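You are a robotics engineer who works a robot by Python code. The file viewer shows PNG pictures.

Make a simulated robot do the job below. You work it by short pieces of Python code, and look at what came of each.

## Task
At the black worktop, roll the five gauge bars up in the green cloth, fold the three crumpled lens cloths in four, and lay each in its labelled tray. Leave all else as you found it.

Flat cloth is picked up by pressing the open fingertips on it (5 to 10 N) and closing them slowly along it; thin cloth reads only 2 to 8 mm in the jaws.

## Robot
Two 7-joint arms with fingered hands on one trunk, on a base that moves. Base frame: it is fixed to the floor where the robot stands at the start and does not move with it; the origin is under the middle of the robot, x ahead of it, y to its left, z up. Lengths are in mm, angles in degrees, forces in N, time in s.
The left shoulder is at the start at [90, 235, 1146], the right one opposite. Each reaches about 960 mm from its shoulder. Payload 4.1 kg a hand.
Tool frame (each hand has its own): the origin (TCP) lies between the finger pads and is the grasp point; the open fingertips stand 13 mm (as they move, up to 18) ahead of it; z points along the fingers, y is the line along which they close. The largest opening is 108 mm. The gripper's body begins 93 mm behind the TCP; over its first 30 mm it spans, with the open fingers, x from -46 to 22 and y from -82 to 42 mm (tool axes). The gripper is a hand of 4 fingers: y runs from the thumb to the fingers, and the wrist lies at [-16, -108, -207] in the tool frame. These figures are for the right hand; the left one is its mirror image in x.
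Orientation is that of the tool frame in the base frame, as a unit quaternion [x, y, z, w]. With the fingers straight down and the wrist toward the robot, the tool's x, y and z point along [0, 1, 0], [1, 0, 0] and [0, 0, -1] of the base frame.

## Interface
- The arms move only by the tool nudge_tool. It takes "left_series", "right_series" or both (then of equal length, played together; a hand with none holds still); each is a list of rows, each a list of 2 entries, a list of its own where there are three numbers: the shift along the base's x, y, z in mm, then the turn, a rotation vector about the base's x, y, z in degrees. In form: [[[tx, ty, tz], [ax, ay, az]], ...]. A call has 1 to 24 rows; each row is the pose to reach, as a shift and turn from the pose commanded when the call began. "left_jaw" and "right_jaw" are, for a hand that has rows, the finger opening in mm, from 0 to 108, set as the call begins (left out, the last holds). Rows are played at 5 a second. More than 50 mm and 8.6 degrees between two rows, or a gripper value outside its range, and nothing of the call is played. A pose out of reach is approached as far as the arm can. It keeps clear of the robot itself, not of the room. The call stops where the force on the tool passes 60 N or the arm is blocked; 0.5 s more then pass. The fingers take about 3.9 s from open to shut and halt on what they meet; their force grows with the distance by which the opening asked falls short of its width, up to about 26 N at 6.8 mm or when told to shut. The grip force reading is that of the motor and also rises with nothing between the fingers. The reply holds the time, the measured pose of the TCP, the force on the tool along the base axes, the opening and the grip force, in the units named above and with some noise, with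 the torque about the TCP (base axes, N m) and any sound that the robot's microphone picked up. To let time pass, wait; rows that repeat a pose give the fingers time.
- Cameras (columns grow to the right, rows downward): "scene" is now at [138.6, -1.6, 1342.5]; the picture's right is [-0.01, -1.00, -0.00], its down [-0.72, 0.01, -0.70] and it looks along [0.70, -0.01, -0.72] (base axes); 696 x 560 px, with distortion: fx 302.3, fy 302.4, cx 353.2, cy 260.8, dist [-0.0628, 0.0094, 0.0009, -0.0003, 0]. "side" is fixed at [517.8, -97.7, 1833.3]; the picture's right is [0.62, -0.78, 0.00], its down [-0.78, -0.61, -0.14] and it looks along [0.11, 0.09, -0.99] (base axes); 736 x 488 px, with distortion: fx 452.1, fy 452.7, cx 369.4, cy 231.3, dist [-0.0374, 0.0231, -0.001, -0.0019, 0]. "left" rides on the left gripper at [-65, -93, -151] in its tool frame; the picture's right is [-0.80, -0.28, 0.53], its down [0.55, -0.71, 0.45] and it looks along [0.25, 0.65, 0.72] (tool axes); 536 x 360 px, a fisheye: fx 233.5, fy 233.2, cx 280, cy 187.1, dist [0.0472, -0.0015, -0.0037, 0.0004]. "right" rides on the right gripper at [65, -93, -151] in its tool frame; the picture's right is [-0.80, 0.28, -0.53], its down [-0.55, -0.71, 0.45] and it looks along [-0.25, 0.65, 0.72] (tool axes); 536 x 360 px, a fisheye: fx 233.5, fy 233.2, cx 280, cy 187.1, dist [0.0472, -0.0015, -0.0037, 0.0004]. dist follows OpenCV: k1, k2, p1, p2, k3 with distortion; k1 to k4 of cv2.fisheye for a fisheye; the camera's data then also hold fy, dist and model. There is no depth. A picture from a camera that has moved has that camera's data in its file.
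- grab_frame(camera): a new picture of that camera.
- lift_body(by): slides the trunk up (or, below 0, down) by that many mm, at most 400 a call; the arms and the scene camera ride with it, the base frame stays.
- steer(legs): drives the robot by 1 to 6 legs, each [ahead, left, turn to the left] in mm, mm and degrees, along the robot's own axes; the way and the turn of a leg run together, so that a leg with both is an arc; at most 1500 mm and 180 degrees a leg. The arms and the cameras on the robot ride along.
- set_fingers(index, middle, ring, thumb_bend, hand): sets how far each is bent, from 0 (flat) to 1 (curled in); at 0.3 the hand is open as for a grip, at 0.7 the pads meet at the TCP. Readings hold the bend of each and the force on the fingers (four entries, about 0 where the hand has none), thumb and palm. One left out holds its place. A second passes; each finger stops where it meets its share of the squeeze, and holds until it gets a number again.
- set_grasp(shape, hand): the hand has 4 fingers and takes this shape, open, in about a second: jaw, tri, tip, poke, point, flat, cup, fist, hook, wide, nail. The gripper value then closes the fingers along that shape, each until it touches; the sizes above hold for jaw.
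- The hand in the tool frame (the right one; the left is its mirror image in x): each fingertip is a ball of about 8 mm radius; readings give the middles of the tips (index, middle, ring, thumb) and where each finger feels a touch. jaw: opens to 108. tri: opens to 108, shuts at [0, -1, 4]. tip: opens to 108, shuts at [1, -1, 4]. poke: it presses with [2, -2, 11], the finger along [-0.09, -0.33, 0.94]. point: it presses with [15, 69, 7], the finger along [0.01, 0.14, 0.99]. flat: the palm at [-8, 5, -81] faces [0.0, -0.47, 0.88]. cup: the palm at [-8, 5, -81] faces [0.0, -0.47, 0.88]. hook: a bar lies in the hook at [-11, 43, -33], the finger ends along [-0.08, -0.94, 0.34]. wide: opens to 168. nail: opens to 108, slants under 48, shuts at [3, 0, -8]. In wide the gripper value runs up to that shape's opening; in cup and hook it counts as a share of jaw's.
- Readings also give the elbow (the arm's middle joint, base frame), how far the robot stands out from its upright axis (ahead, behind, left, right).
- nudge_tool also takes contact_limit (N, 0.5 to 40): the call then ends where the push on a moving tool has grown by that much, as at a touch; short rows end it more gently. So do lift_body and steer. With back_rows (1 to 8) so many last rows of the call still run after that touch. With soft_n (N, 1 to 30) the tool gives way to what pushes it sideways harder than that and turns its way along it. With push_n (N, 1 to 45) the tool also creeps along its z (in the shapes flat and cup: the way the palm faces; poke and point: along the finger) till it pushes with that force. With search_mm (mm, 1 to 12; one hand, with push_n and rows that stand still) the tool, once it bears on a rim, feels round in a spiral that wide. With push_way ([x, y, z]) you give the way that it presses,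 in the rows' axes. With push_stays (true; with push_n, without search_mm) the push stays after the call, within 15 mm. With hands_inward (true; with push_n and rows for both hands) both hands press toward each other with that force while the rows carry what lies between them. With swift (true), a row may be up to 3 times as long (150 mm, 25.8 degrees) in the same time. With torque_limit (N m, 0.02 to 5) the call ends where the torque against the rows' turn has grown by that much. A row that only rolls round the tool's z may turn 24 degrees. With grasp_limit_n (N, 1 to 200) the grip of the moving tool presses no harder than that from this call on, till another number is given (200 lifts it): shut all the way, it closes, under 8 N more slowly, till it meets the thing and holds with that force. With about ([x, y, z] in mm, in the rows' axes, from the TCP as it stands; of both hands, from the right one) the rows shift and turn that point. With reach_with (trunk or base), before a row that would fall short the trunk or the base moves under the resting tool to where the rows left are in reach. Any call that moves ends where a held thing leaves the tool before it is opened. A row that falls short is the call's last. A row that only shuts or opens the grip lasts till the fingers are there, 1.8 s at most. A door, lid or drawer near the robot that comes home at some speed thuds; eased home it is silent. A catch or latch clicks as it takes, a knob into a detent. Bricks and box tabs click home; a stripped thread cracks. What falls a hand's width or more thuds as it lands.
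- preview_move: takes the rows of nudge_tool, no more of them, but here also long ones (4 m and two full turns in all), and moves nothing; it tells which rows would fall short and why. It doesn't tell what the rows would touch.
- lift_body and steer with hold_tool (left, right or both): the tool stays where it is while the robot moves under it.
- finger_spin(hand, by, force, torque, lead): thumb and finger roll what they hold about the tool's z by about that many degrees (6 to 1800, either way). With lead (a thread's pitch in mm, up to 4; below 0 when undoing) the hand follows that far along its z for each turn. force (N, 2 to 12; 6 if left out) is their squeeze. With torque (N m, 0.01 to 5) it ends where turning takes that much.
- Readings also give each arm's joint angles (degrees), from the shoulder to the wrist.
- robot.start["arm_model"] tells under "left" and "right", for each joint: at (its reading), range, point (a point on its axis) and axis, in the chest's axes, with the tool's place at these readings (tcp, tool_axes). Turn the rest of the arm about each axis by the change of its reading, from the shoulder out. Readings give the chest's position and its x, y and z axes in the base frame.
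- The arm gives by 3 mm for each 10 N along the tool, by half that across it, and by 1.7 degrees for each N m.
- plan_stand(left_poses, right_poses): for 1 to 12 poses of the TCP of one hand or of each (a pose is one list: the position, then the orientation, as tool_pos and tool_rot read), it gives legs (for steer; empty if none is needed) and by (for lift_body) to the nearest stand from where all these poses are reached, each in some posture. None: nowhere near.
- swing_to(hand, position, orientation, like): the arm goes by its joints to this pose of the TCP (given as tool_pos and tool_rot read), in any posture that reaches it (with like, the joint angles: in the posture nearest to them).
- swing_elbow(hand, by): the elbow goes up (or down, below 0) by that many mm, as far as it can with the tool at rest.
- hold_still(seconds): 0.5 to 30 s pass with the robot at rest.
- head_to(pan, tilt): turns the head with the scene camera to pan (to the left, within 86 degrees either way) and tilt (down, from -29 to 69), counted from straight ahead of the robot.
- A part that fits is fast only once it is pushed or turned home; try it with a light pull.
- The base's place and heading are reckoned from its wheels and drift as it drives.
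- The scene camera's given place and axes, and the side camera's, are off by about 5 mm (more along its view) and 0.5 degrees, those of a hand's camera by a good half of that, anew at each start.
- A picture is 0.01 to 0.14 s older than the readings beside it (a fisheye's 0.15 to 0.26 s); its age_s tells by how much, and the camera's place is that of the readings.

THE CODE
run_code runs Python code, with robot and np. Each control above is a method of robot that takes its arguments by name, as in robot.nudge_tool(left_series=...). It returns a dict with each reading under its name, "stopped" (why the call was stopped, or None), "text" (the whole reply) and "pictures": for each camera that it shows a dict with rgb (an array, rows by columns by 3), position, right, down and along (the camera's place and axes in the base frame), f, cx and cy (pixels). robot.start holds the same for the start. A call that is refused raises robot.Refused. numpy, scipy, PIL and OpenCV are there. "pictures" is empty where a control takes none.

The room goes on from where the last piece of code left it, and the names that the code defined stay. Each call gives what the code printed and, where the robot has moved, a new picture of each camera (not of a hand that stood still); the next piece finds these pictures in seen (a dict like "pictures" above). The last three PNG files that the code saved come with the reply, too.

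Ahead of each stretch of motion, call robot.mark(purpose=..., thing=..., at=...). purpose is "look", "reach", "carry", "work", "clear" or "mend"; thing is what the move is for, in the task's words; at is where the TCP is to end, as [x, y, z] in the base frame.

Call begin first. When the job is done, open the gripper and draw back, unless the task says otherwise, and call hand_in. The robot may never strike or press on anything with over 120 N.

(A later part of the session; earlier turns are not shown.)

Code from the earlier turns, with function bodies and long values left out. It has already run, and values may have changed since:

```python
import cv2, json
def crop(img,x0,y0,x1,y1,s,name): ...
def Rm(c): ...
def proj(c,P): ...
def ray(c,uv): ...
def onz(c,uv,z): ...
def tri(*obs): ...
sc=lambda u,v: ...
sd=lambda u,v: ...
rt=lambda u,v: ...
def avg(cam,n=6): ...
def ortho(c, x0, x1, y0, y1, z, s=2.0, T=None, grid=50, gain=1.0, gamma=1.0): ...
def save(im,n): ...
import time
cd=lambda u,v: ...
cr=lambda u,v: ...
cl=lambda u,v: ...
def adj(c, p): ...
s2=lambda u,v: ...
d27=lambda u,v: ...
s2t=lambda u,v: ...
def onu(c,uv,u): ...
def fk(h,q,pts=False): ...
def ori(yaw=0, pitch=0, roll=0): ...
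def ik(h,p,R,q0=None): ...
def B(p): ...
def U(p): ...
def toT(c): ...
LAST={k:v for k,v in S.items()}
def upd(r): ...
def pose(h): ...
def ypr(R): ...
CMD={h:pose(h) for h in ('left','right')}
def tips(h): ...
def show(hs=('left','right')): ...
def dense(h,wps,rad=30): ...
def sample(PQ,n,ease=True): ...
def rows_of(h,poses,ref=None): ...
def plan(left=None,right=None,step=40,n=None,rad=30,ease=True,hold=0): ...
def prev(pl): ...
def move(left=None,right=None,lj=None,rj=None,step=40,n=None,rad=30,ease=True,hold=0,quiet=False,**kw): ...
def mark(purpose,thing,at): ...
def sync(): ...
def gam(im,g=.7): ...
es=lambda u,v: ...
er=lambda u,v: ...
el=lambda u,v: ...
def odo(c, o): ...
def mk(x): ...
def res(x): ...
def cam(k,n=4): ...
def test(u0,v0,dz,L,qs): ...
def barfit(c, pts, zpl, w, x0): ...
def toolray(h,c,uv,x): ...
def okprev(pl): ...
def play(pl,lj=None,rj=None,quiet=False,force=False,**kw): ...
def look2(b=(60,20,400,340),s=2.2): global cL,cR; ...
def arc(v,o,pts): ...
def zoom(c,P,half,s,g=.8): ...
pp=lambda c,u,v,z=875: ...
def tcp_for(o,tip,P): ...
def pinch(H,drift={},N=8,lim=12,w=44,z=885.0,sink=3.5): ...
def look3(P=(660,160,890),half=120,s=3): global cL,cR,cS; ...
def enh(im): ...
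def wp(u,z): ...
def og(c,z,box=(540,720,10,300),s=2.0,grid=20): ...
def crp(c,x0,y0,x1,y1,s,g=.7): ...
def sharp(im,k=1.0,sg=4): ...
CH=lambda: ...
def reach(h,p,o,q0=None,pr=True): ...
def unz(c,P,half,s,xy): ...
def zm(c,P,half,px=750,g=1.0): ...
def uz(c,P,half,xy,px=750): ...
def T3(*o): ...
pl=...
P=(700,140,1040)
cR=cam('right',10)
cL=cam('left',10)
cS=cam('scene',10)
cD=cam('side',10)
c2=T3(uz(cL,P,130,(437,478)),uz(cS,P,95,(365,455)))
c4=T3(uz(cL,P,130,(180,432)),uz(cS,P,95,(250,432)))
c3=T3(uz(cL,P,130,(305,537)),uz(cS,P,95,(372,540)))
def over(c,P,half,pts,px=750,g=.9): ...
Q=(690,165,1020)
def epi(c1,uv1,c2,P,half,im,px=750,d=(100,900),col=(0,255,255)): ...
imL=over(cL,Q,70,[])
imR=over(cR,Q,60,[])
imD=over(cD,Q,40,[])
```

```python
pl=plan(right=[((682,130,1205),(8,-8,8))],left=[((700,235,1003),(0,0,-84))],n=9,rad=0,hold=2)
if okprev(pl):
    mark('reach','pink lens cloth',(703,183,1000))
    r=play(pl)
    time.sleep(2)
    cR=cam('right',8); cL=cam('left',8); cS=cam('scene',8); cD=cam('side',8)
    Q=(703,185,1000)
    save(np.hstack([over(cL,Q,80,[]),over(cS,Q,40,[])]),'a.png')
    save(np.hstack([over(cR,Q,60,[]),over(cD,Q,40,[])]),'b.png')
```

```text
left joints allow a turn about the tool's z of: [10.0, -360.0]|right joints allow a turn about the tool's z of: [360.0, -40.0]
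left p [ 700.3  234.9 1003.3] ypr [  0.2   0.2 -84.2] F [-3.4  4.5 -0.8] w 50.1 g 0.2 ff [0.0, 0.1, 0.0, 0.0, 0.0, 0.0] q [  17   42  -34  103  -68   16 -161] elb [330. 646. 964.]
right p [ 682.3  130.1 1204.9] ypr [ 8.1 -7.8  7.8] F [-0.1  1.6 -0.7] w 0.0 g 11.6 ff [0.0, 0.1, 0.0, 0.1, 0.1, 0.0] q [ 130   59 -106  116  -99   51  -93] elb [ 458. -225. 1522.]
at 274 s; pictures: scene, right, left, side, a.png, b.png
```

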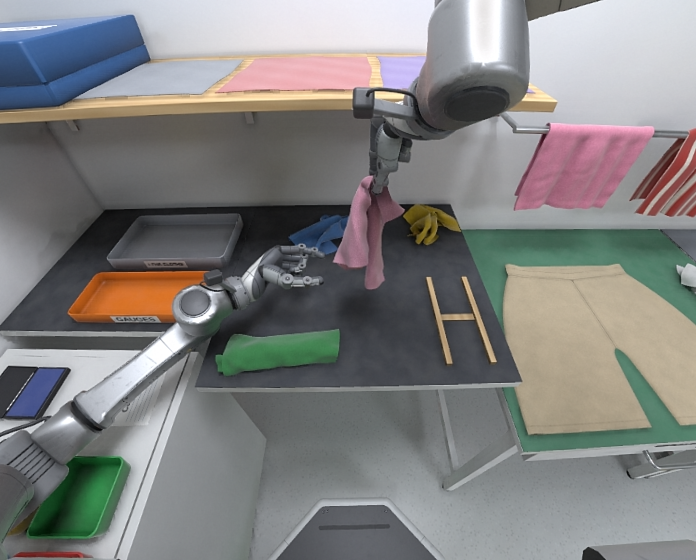

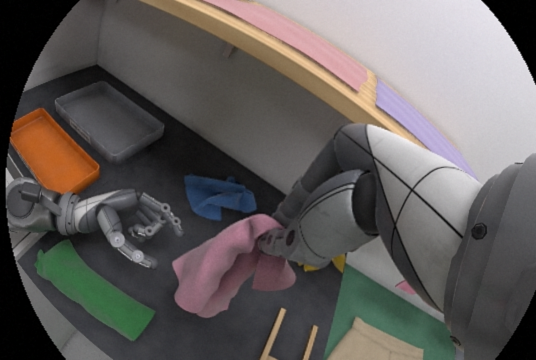

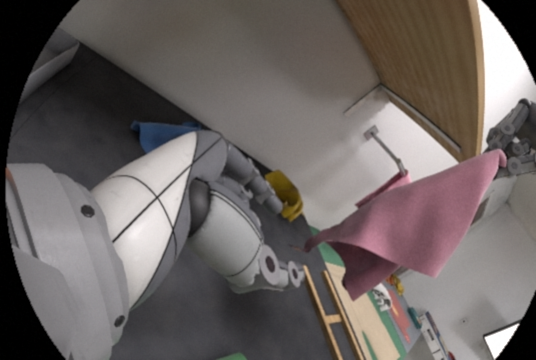

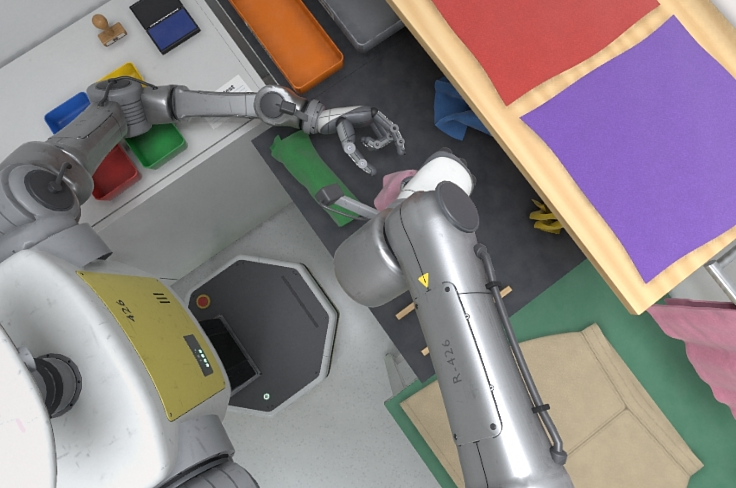

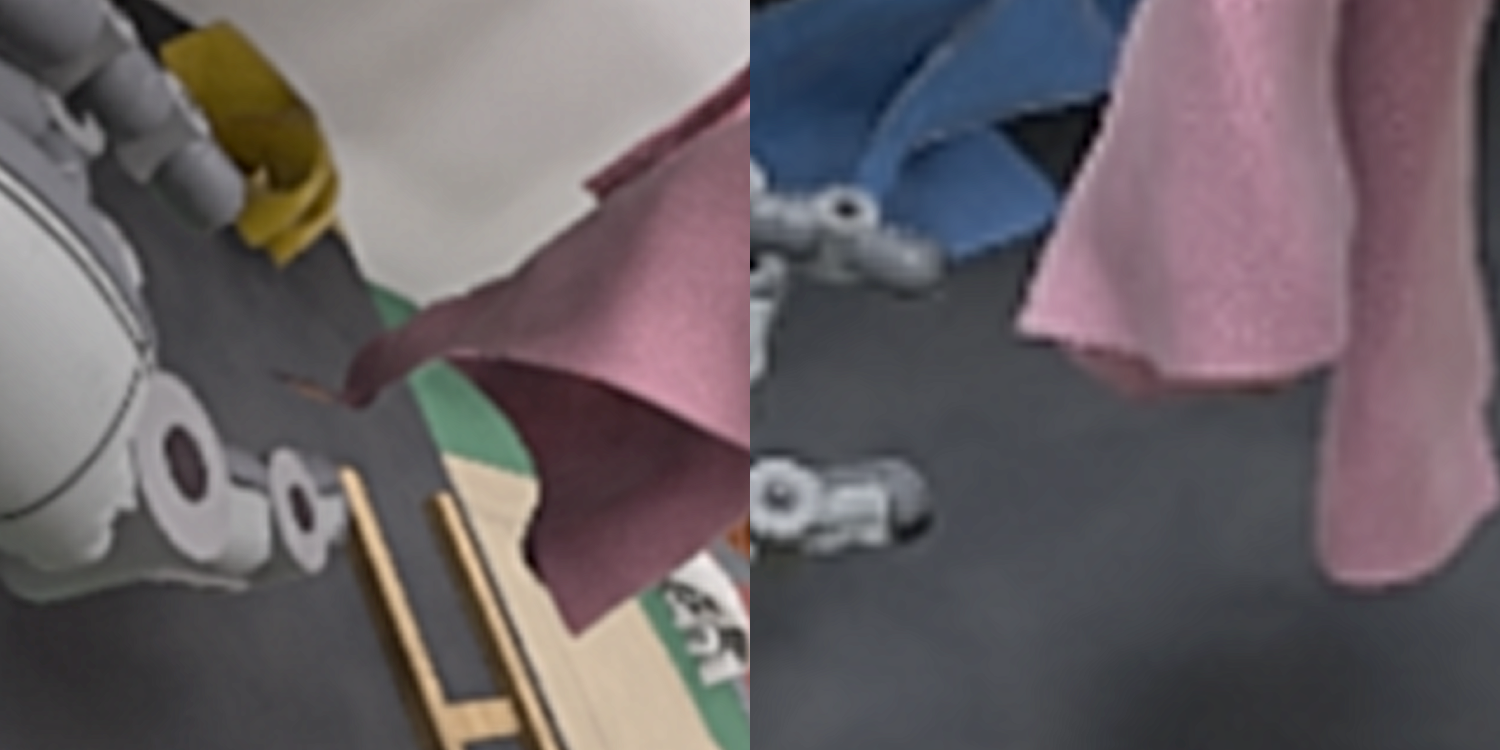

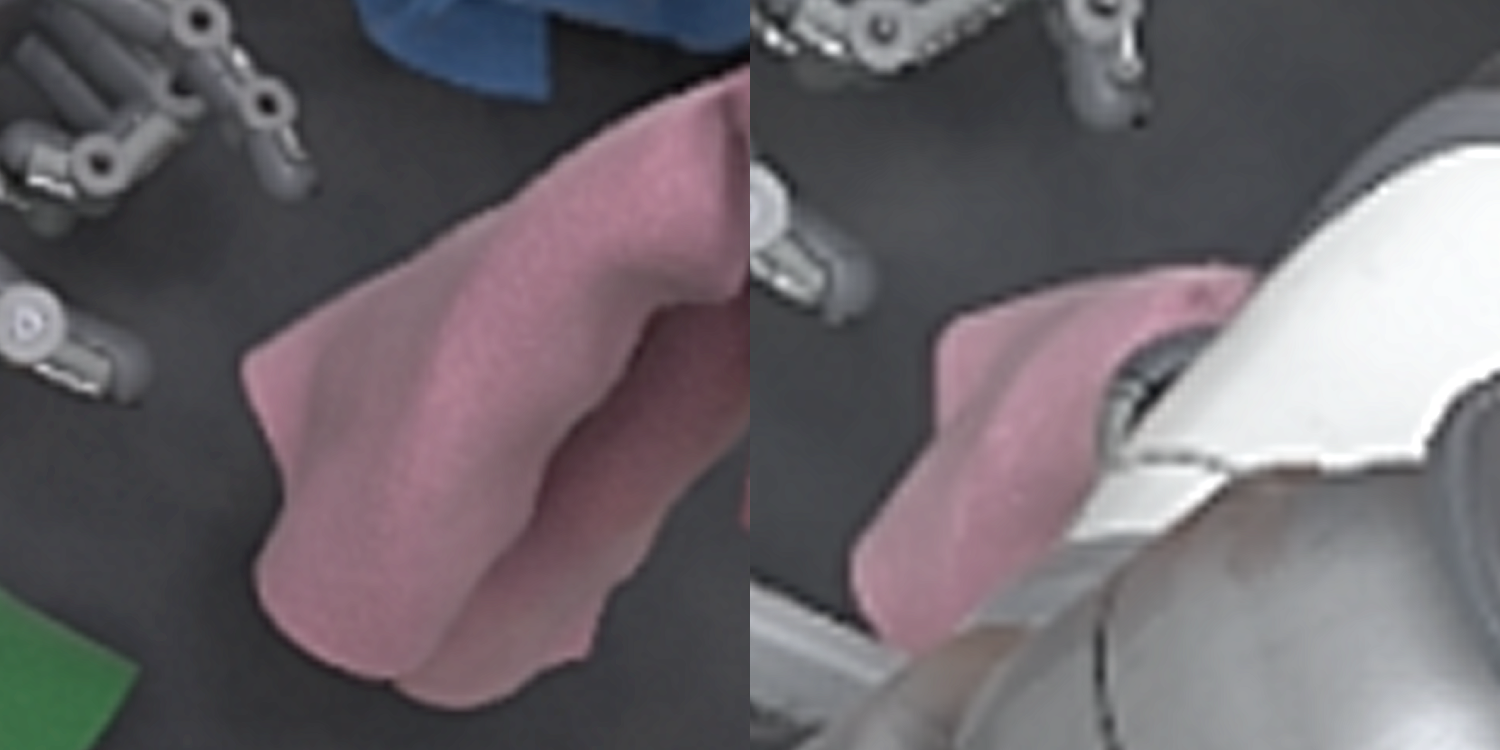

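```python
tipc=T3(uz(cS,Q,40,(385,400)),uz(cL,Q,80,(278,375)))
e1=T3(uz(cS,Q,40,(330,365)),uz(cL,Q,80,(350,403)))
e2=T3(uz(cS,Q,40,(268,330)),uz(cR,Q,60,(243,372)),uz(cD,Q,40,(192,330)))
print(tips('left').round(1))
print('cabinet things', T3((cS,(128,463)),(cD,(187,146))), T3((cS,(199,353)),(cD,(281,118))))
save(np.hstack([over(cL,Q,80,[tipc,e1,e2]),over(cS,Q,40,[tipc,e1,e2])]),'a.png')
```

```text
[717.1 183.4 977.1] [0.1 0.1]
[699.5 194.5 999.9] [4.9 4.9]
[ 668.   204.1 1049.2] [0.6 1.8 1.3]
[[ 733.2  231.5 1002.4]
 [ 696.4  286.8  998.1]
 [ 691.7  297.   982.5]
 [ 666.7  232.3  999.7]]
[385.4 564.7 842.4] [1.7 1.7]
[596.3 498.8 844.5] [6.3 6.3]
cabinet things [385.4 564.7 842.4] [596.3 498.8 844.5]
at 274 s; pictures: a.png
```

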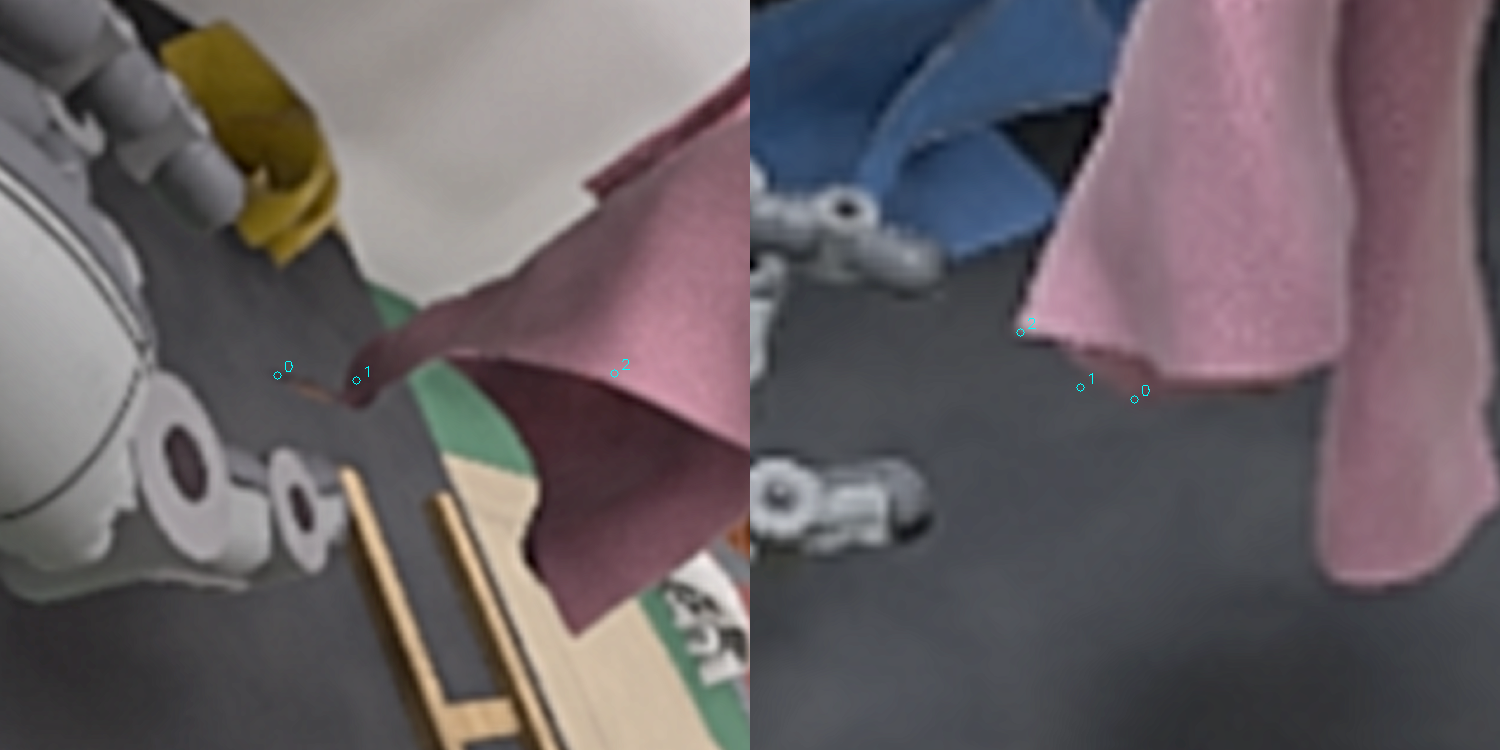

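```python
cL0=cL
r=move(left=[((706,178,999),(0,0,-84))],n=5)
cR=cam('right',8); cL=cam('left',8); cS=cam('scene',8); cD=cam('side',8)
Q2=(705,180,995)
pc=pose('left')[0]+pose('left')[1]@np.array([-1,-1,4])
save(np.hstack([over(cL,Q2,80,[pc,tipc]),over(cS,Q2,40,[pc,tipc])]),'a.png')
print(pc)
```

```text
left joints allow a turn about the tool's z of: [10.0, 0.0]
left p [706.2 177.7 999.2] ypr [ -0.    0.2 -84.2] F [-1.8  4.1 -1.6] w 50.1 g 0.0 ff [0.1, 0.1, 0.0, 0.1, 0.1, 0.0] q [  23   40  -41  101  -80   10 -148] elb [370. 626. 968.]
[705.2 173.6 999.8]
at 276 s; pictures: scene, left, side, a.png
```

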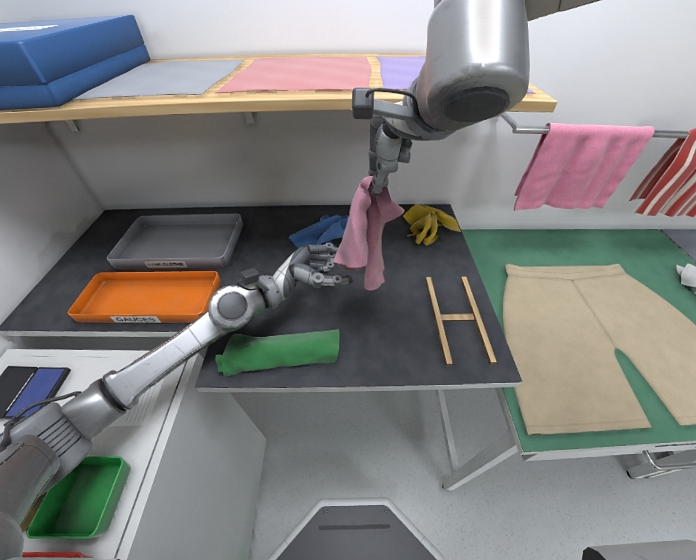

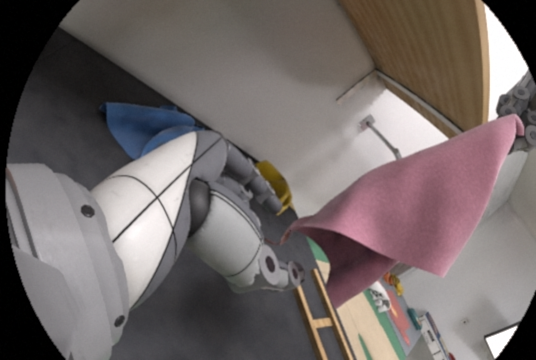

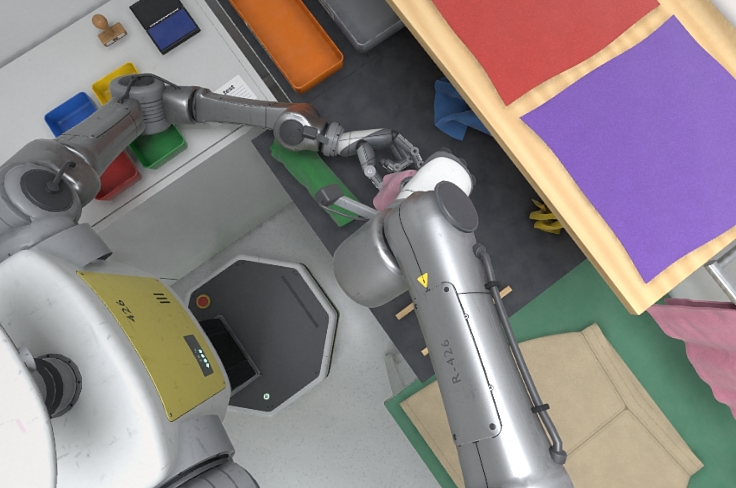

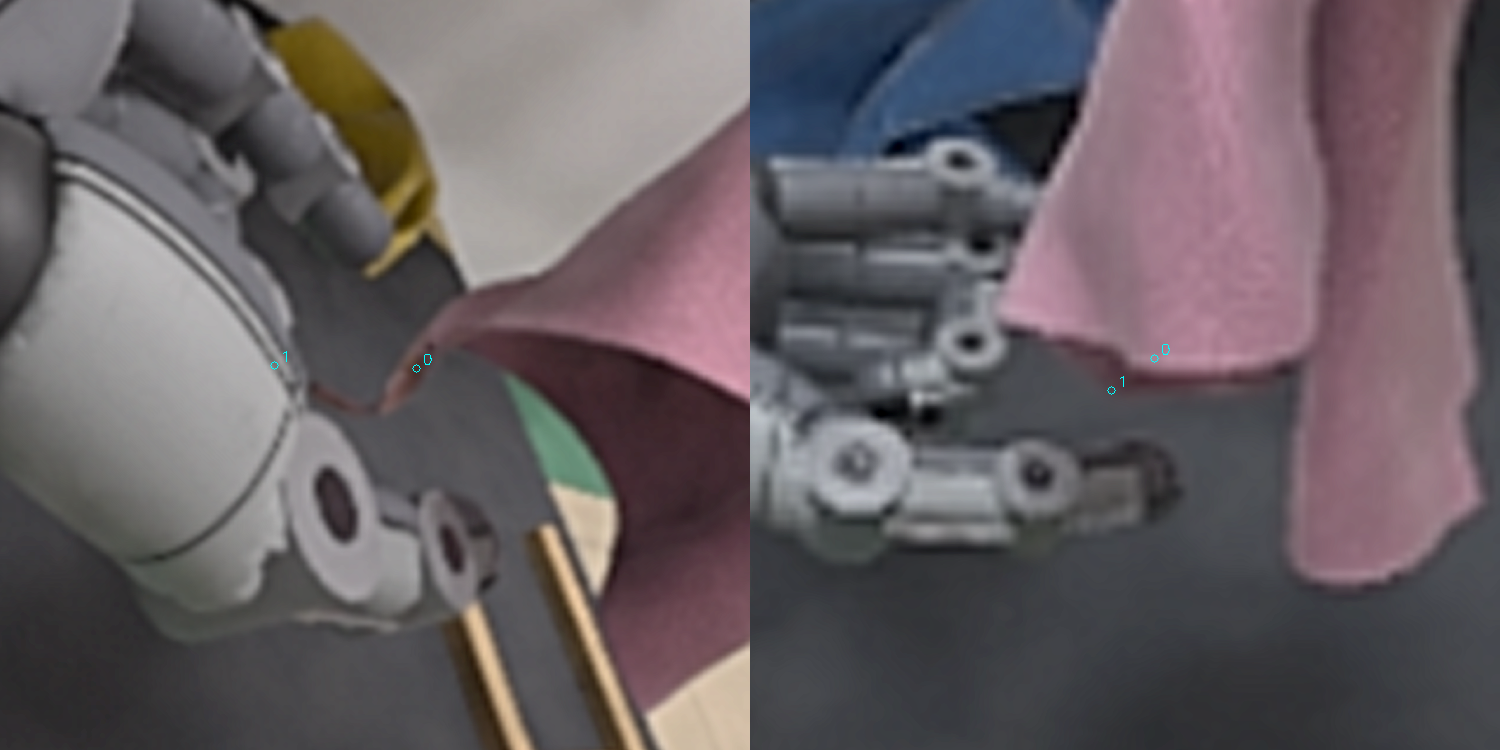

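```python
T3(uz(cL0,Q,80,(350,403)),uz(cL,Q2,80,(383,410)))
T3(uz(cL0,Q,80,(440,355)),uz(cL,Q2,80,(440,345)))
mark('work','pink lens cloth',(706,175,999))
p,R=CMD['left']
r=play({'left':[(p+np.array([1,-3,0])*min(1,(i+1)/5),R) for i in range(10)]},lj=0,grasp_limit_n=12)
print(np.array(LAST['left_fingertips'])[[0,3]])
cL=cam('left',8); cS=cam('scene',8)
save(np.hstack([over(cL,Q2,80,[]),over(cS,Q2,40,[])]),'a.png')
```

```text
[721.6 141.8 971.6] [0.2 0.2]
[ 691.1  199.1 1019.3] [1.2 1.2]
left joints allow a turn about the tool's z of: [0.0, 0.0]
left p [707.3 175.4 998.7] ypr [ -0.    0.2 -84.2] F [-2.3  4.4 -2.1] w 0.0 g 11.8 ff [0.1, 0.0, 0.0, 0.1, 0.1, 0.0] q [  23   40  -41  101  -81   10 -148] elb [372. 625. 968.]
[[-3.3  6.2  5.7]
 [-0.8 -8.   4.2]]
at 281 s; pictures: scene, left, side, a.png
```

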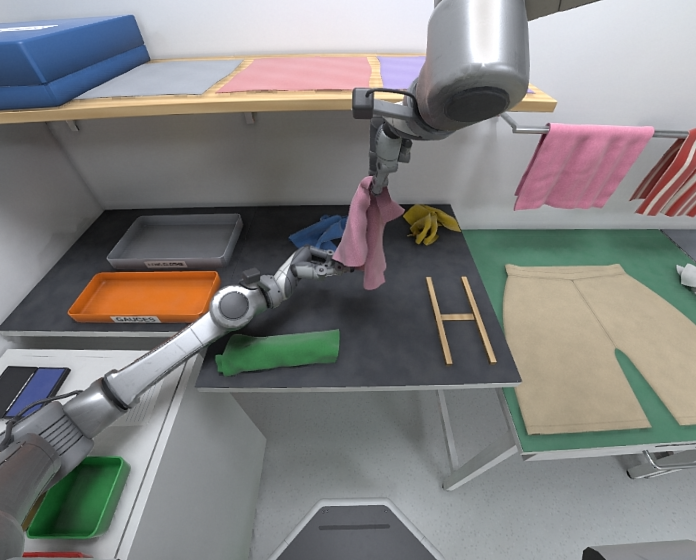

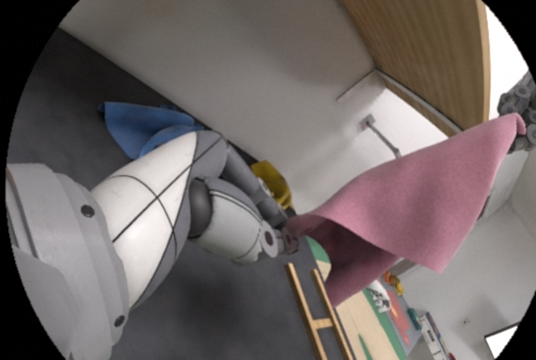

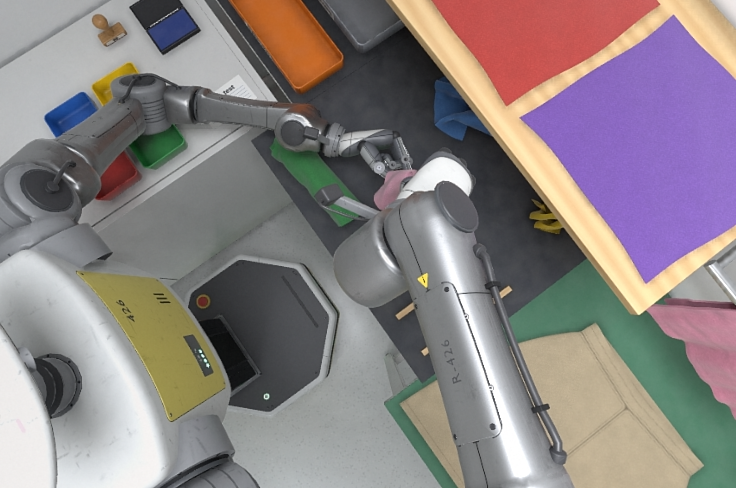

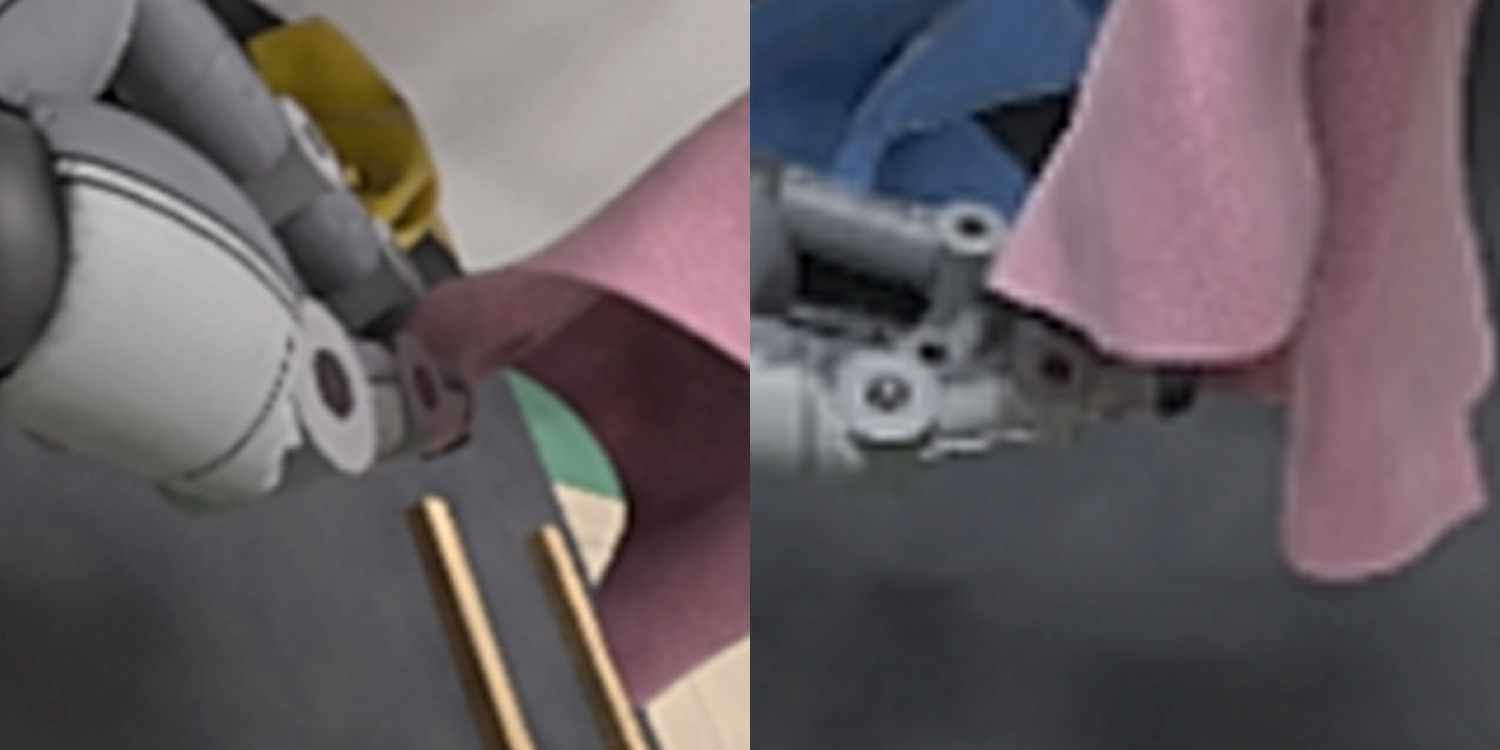

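```python
mark('work','pink lens cloth',(685,215,1200))
pl=plan(left=[((703,220,1030),(0,0,-70)),((695,240,1100),(0,-3,-45))],right=[((685,100,1170),(5,-5,15)),((688,70,1120),(0,0,30))],n=10,rad=20)
r=play(pl)
print(np.array(LAST['left_fingertips'])[[0,3]])
cL=cam('left',4); cS=cam('scene',4)
Q2=(690,170,1050)
save(np.hstack([over(cL,Q2,130,[]),over(cS,Q2,90,[])]),'a.png')
```

```text
left joints allow a turn about the tool's z of: [30.0, -310.0]|right joints allow a turn about the tool's z of: [360.0, -20.0]
left p [ 694.6  239.9 1100.1] ypr [ -0.   -2.7 -45.2] F [-2.1  2.9 -2.5] w 0.0 g 12.2 ff [0.0, 0.0, 0.0, 0.1, 0.0, 0.0] q [  48   60  -34  120 -118   55 -100] elb [ 450.  694. 1147.]
right p [ 688.1   70.4 1120.3] ypr [ 0.1 -0.  30. ] F [ 0.7  1.1 -0.7] w 0.0 g 12.2 ff [0.0, 0.0, 0.0, 0.0, 0.1, 0.0] q [ 114   72 -108  120 -108   32  -83] elb [ 449. -319. 1437.]
[[-3.3  6.2  5.7]
 [-0.8 -8.   4.2]]
at 284 s; pictures: scene, right, left, side, a.png
```

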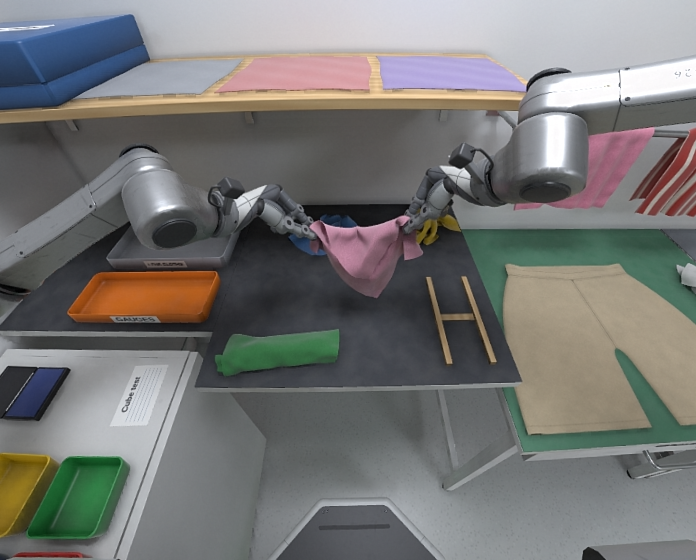

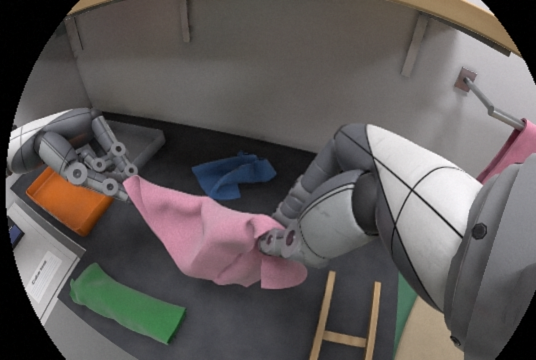

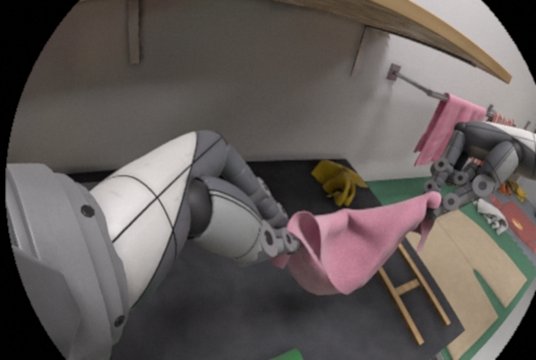

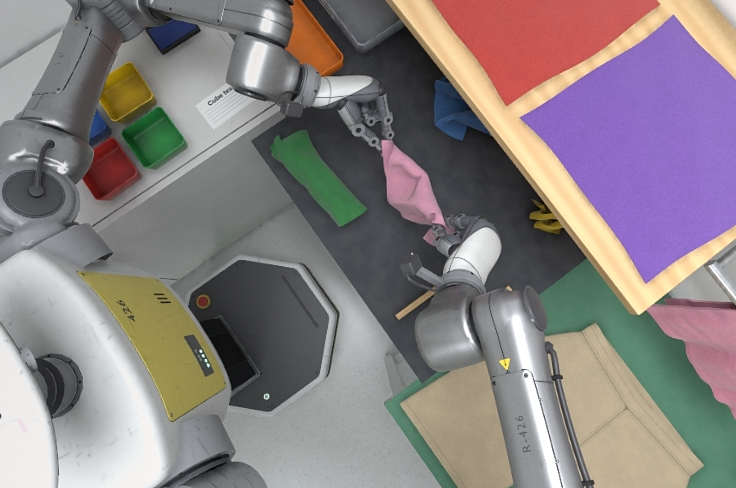

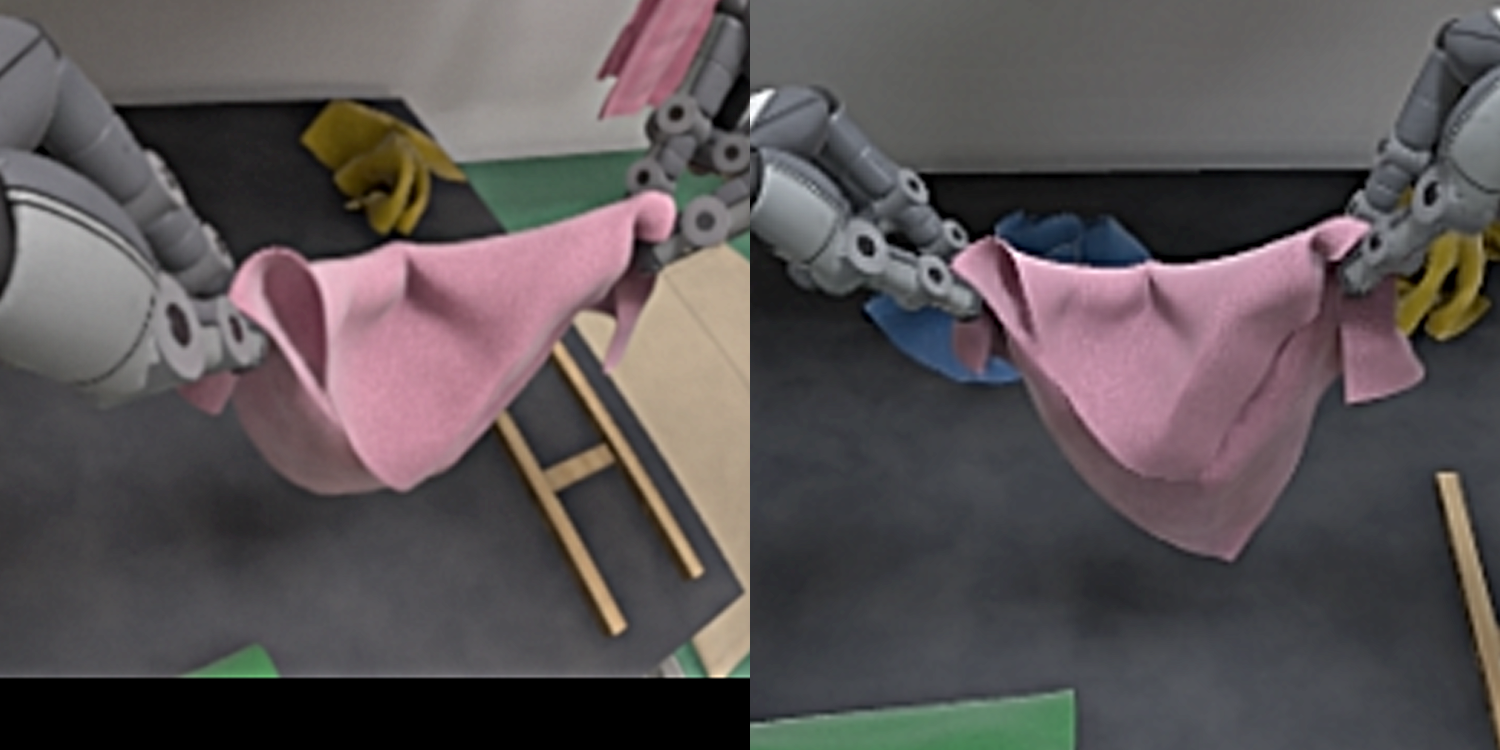

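```python
pl=plan(left=[((690,230,1150),(0,-6,-28)),((685,205,1200),(0,-8,-12))],right=[((688,55,1110),(0,0,35)),((690,30,1040),(0,0,65))],n=11,rad=20,hold=1)
# right hand opens first, then follows
pl['right']=[CMD['right']]*2+pl['right'][:-2]; pl['right'][-1]=(np.array([690.,30,1040]),ori(0,0,65))
pl['left']=[CMD['left']]*2+pl['left'][:-2]; pl['left'][-1]=(np.array([685.,205,1200]),ori(0,-8,-12))
r=play(pl,rj=50)
print(np.array(LAST['left_fingertips'])[[0,3]])
def shots(Q,hl=110,hs=75,hr=110,hd=60,pts=[],n=8):
    global cL,cR,cS,cD,VQ,VH
    cR=cam('right',n); cL=cam('left',n); cS=cam('scene',n); cD=cam('side',n)
    VQ=Q; VH=dict(L=hl,S=hs,R=hr,D=hd)
    save(np.hstack([over(cL,Q,hl,pts),over(cS,Q,hs,pts,g=.8)]),'a.png')
    save(np.hstack([over(cR,Q,hr,pts),over(cD,Q,hd,pts,g=.8)]),'b.png')
def O(k,x,y):
    c=dict(L=cL,S=cS,R=cR,D=cD)[k]
    return uz(c,VQ,VH[k],(x-(750 if k in 'SD' else 0),y))
time.sleep(3)
shots((690,185,1060),hr=130)
```

```text
left joints allow a turn about the tool's z of: [50.0, -300.0]|right joints allow a turn about the tool's z of: [30.0, -150.0]
left p [ 685.4  203.4 1200.2] ypr [ -0.   -8.1 -11.8] F [-0.3  2.6  0.7] w 0.0 g 11.6 ff [0.0, 0.0, 0.0, 0.0, 0.0, 0.1] q [  84   49  -45  118 -118   95  -99] elb [ 556.  584. 1297.]
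right p [ 690.4   30.1 1039.9] ypr [-0.3  0.  65.2] F [ 0.2  1.5 -0.5] w 49.7 g 0.1 ff [0.0, 0.0, 0.0, 0.0, 0.1, 0.0] q [  63   80  -77  116 -134    1  -67] elb [ 402. -406. 1263.]
[[-3.3  6.2  5.7]
 [-0.8 -8.   4.2]]
at 289 s; pictures: scene, right, left, side, a.png, b.png
```

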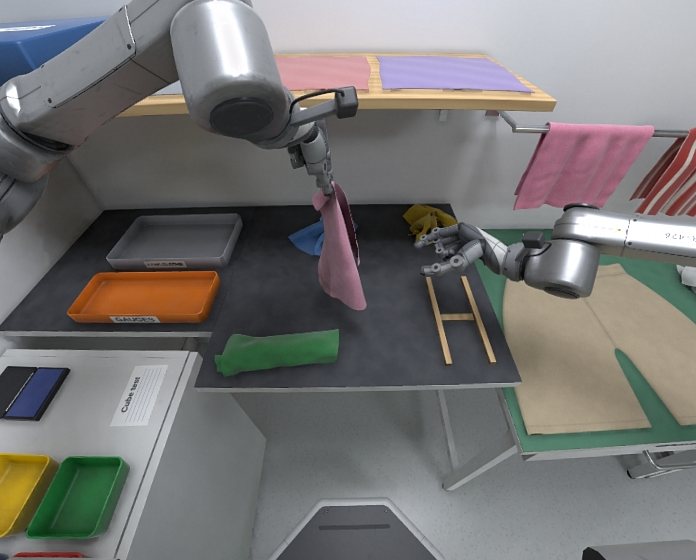

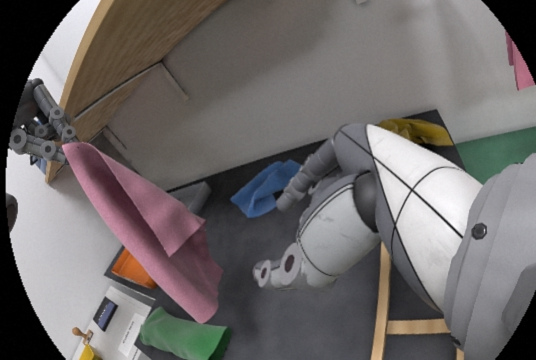

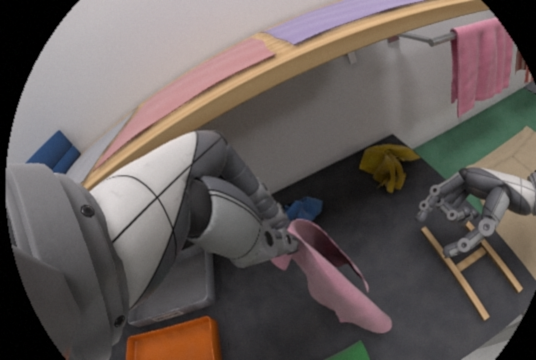

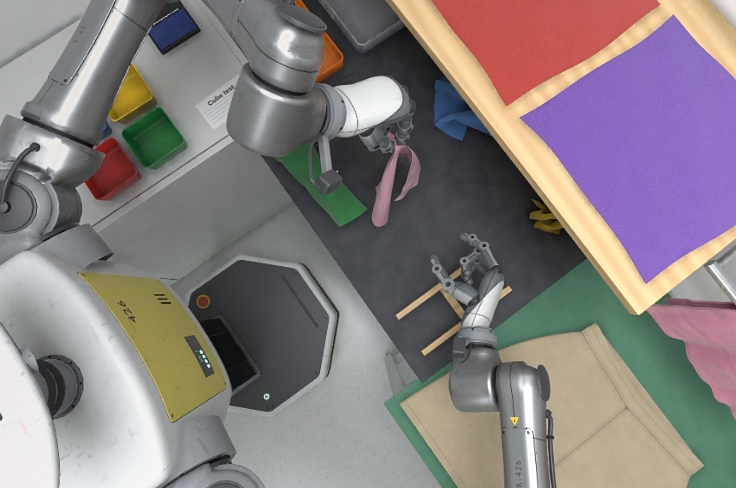

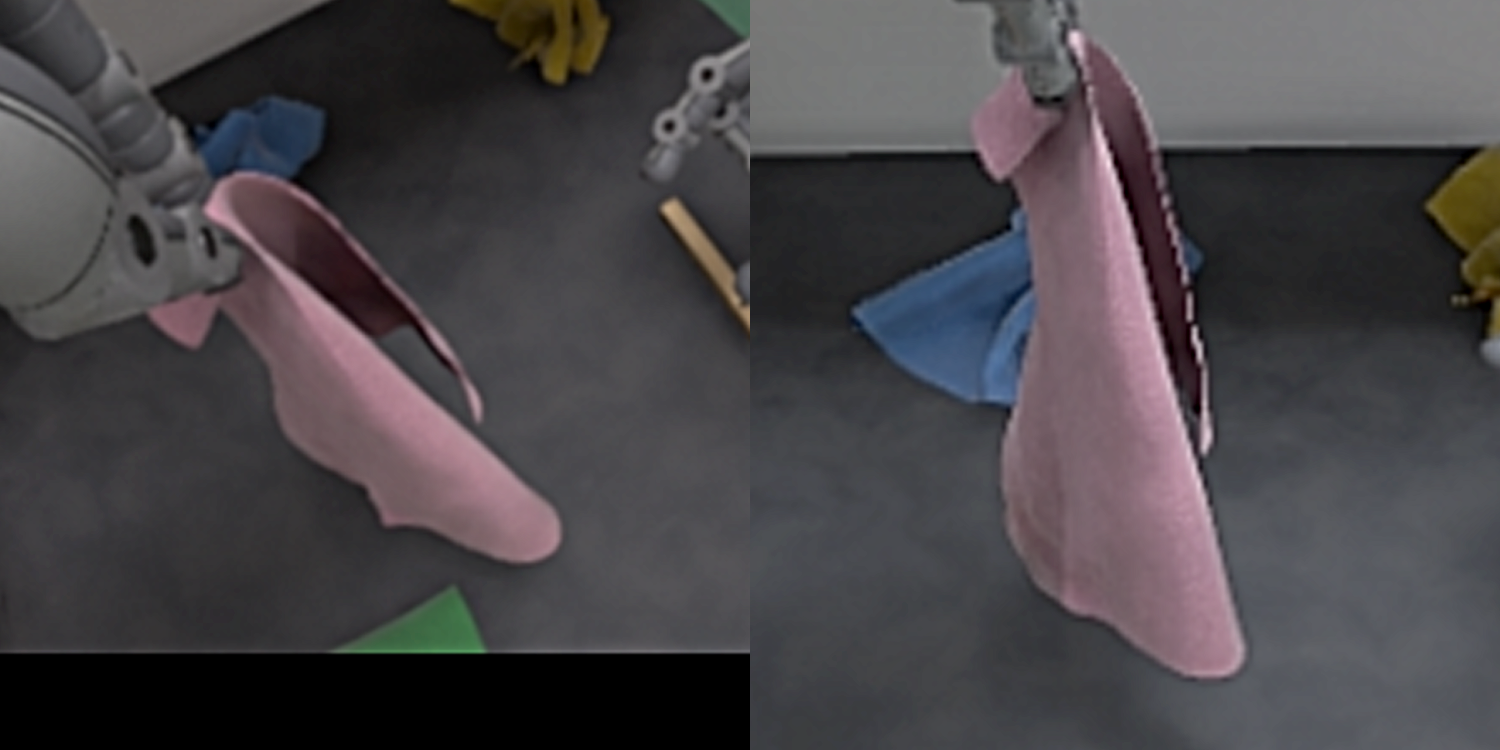

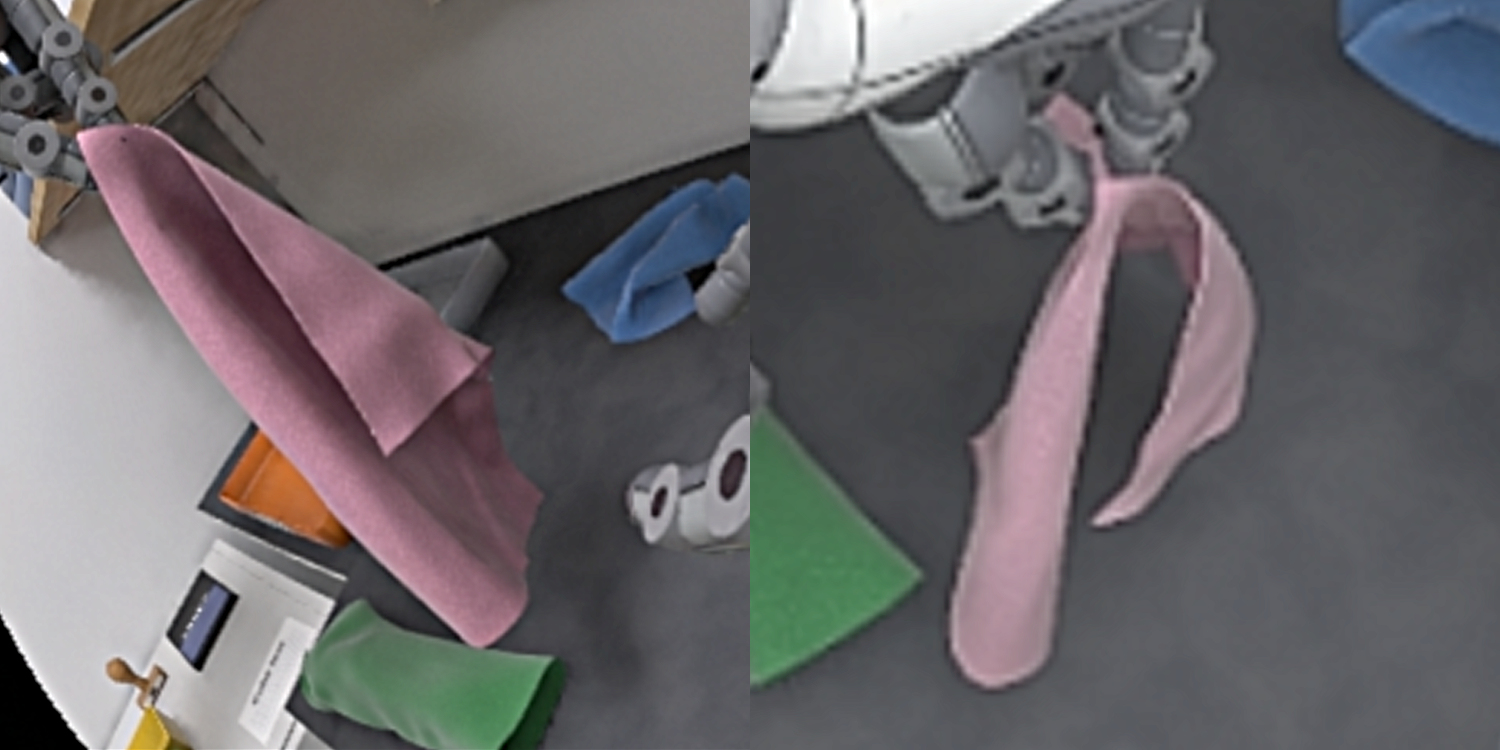

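```python
c2=T3(O('R',387,455),O('L',480,422),O('S',1205,455),O('D',1090,524))
f1=T3(O('R',492,350),O('D',1240,425))
f1=T3(O('R',492,350),O('L',412,325))
tp=T3(O('L',195,347),O('S',1003,180))
lo=T3(O('R',542,495),O('L',385,526),O('S',1085,615),O('D',972,440))
print(np.linalg.norm(c2-pose('left')[0]),np.linalg.norm(lo-pose('left')[0]))
# points of the side edge above the corner
im=over(cD,VQ,VH['D'],[c2]); im2=over(cS,VQ,VH['S'],[c2])
for xy,col in (((360,410),(0,255,255)),((330,355),(255,255,0)),((420,422),(0,255,0)),((455,388),(255,255,255))):
    _,uv=O('R',*xy); epi(cR,uv,cD,VQ,VH['D'],im,d=(200,400),col=col); epi(cR,uv,cS,VQ,VH['S'],im2,d=(200,400),col=col)
save(np.hstack([im,im2]),'a.png')
```

```text
[ 658.3  156.9 1049.8] [0.1 0.1 0.8 0.9]
[ 718.2  156.8 1032.6] [4.1 4.1]
[ 721.7  162.3 1028.2] [4. 4.]
[ 676.9  221.7 1159. ] [0.9 0.9]
[677.3 211.6 932.6] [26.8 13.6  5.7 15.3]
159.72216376099408 267.8615308425831
at 289 s; pictures: a.png
```

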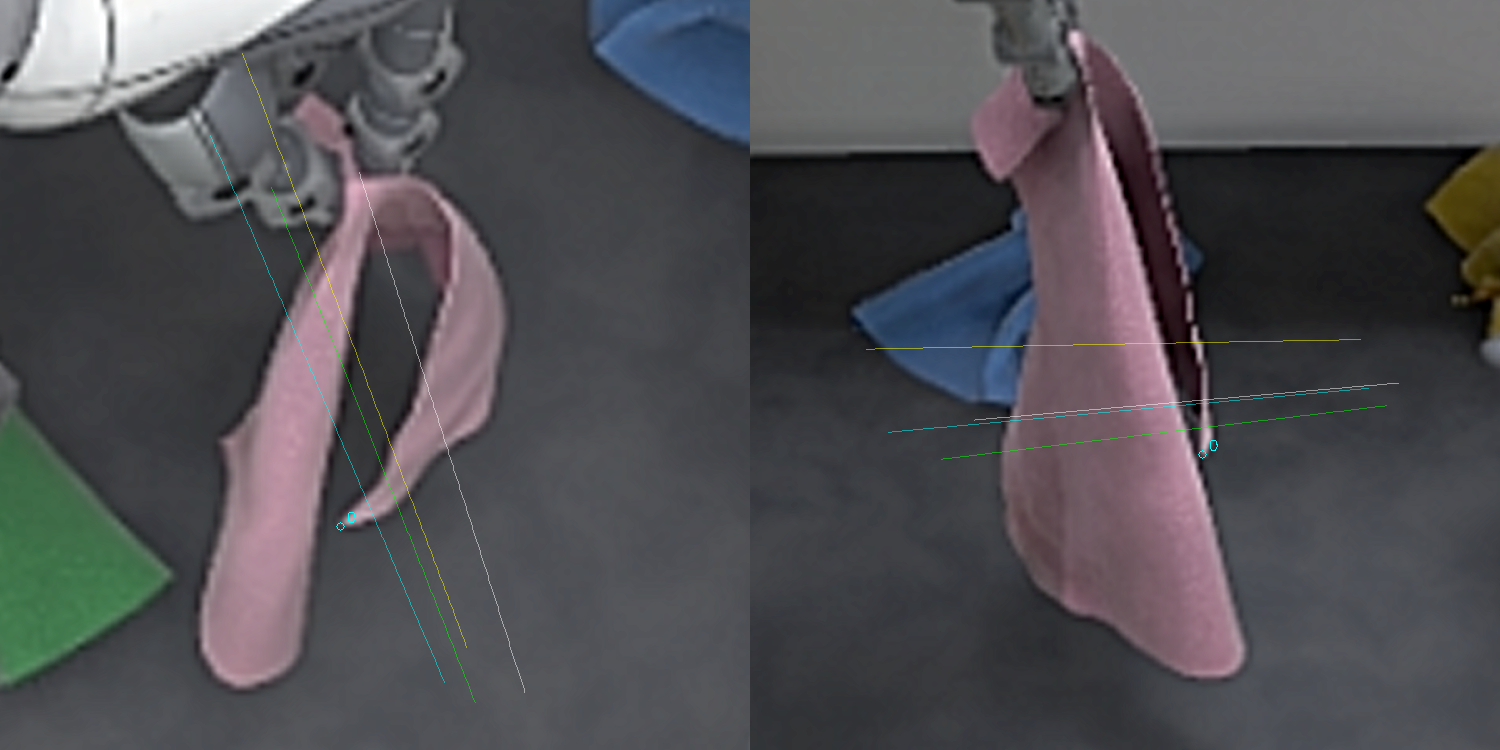

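```python
L0=T3(O('R',485,645),O('S',1225,678),O('L',545,558),O('D',995,688))
top=T3(O('R',82,135),O('S',1075,35),O('L',207,208),O('D',1100,180))
for z in (1080,1060,1040): print(z,(top+(L0-top)*(top[2]-z)/(top[2]-L0[2])).round())
def plan_view(c,z,box=(590,760,100,260),s=4.4): return sharp(ortho(c,*box,z,s=s,grid=20,gamma=.8),.6,8)
save(np.hstack([plan_view(cD,1060),plan_view(cL,1060)]),'a.png')
```

```text
[613.8 149.1 974.5] [1.3 0.3 5.4 6.5]
[ 679.6  197.  1210.1] [0.3 2.  0.2 1.9]
1080 [ 643.  171. 1080.]
1060 [ 638.  166. 1060.]
1040 [ 632.  162. 1040.]
at 289 s; pictures: a.png
```

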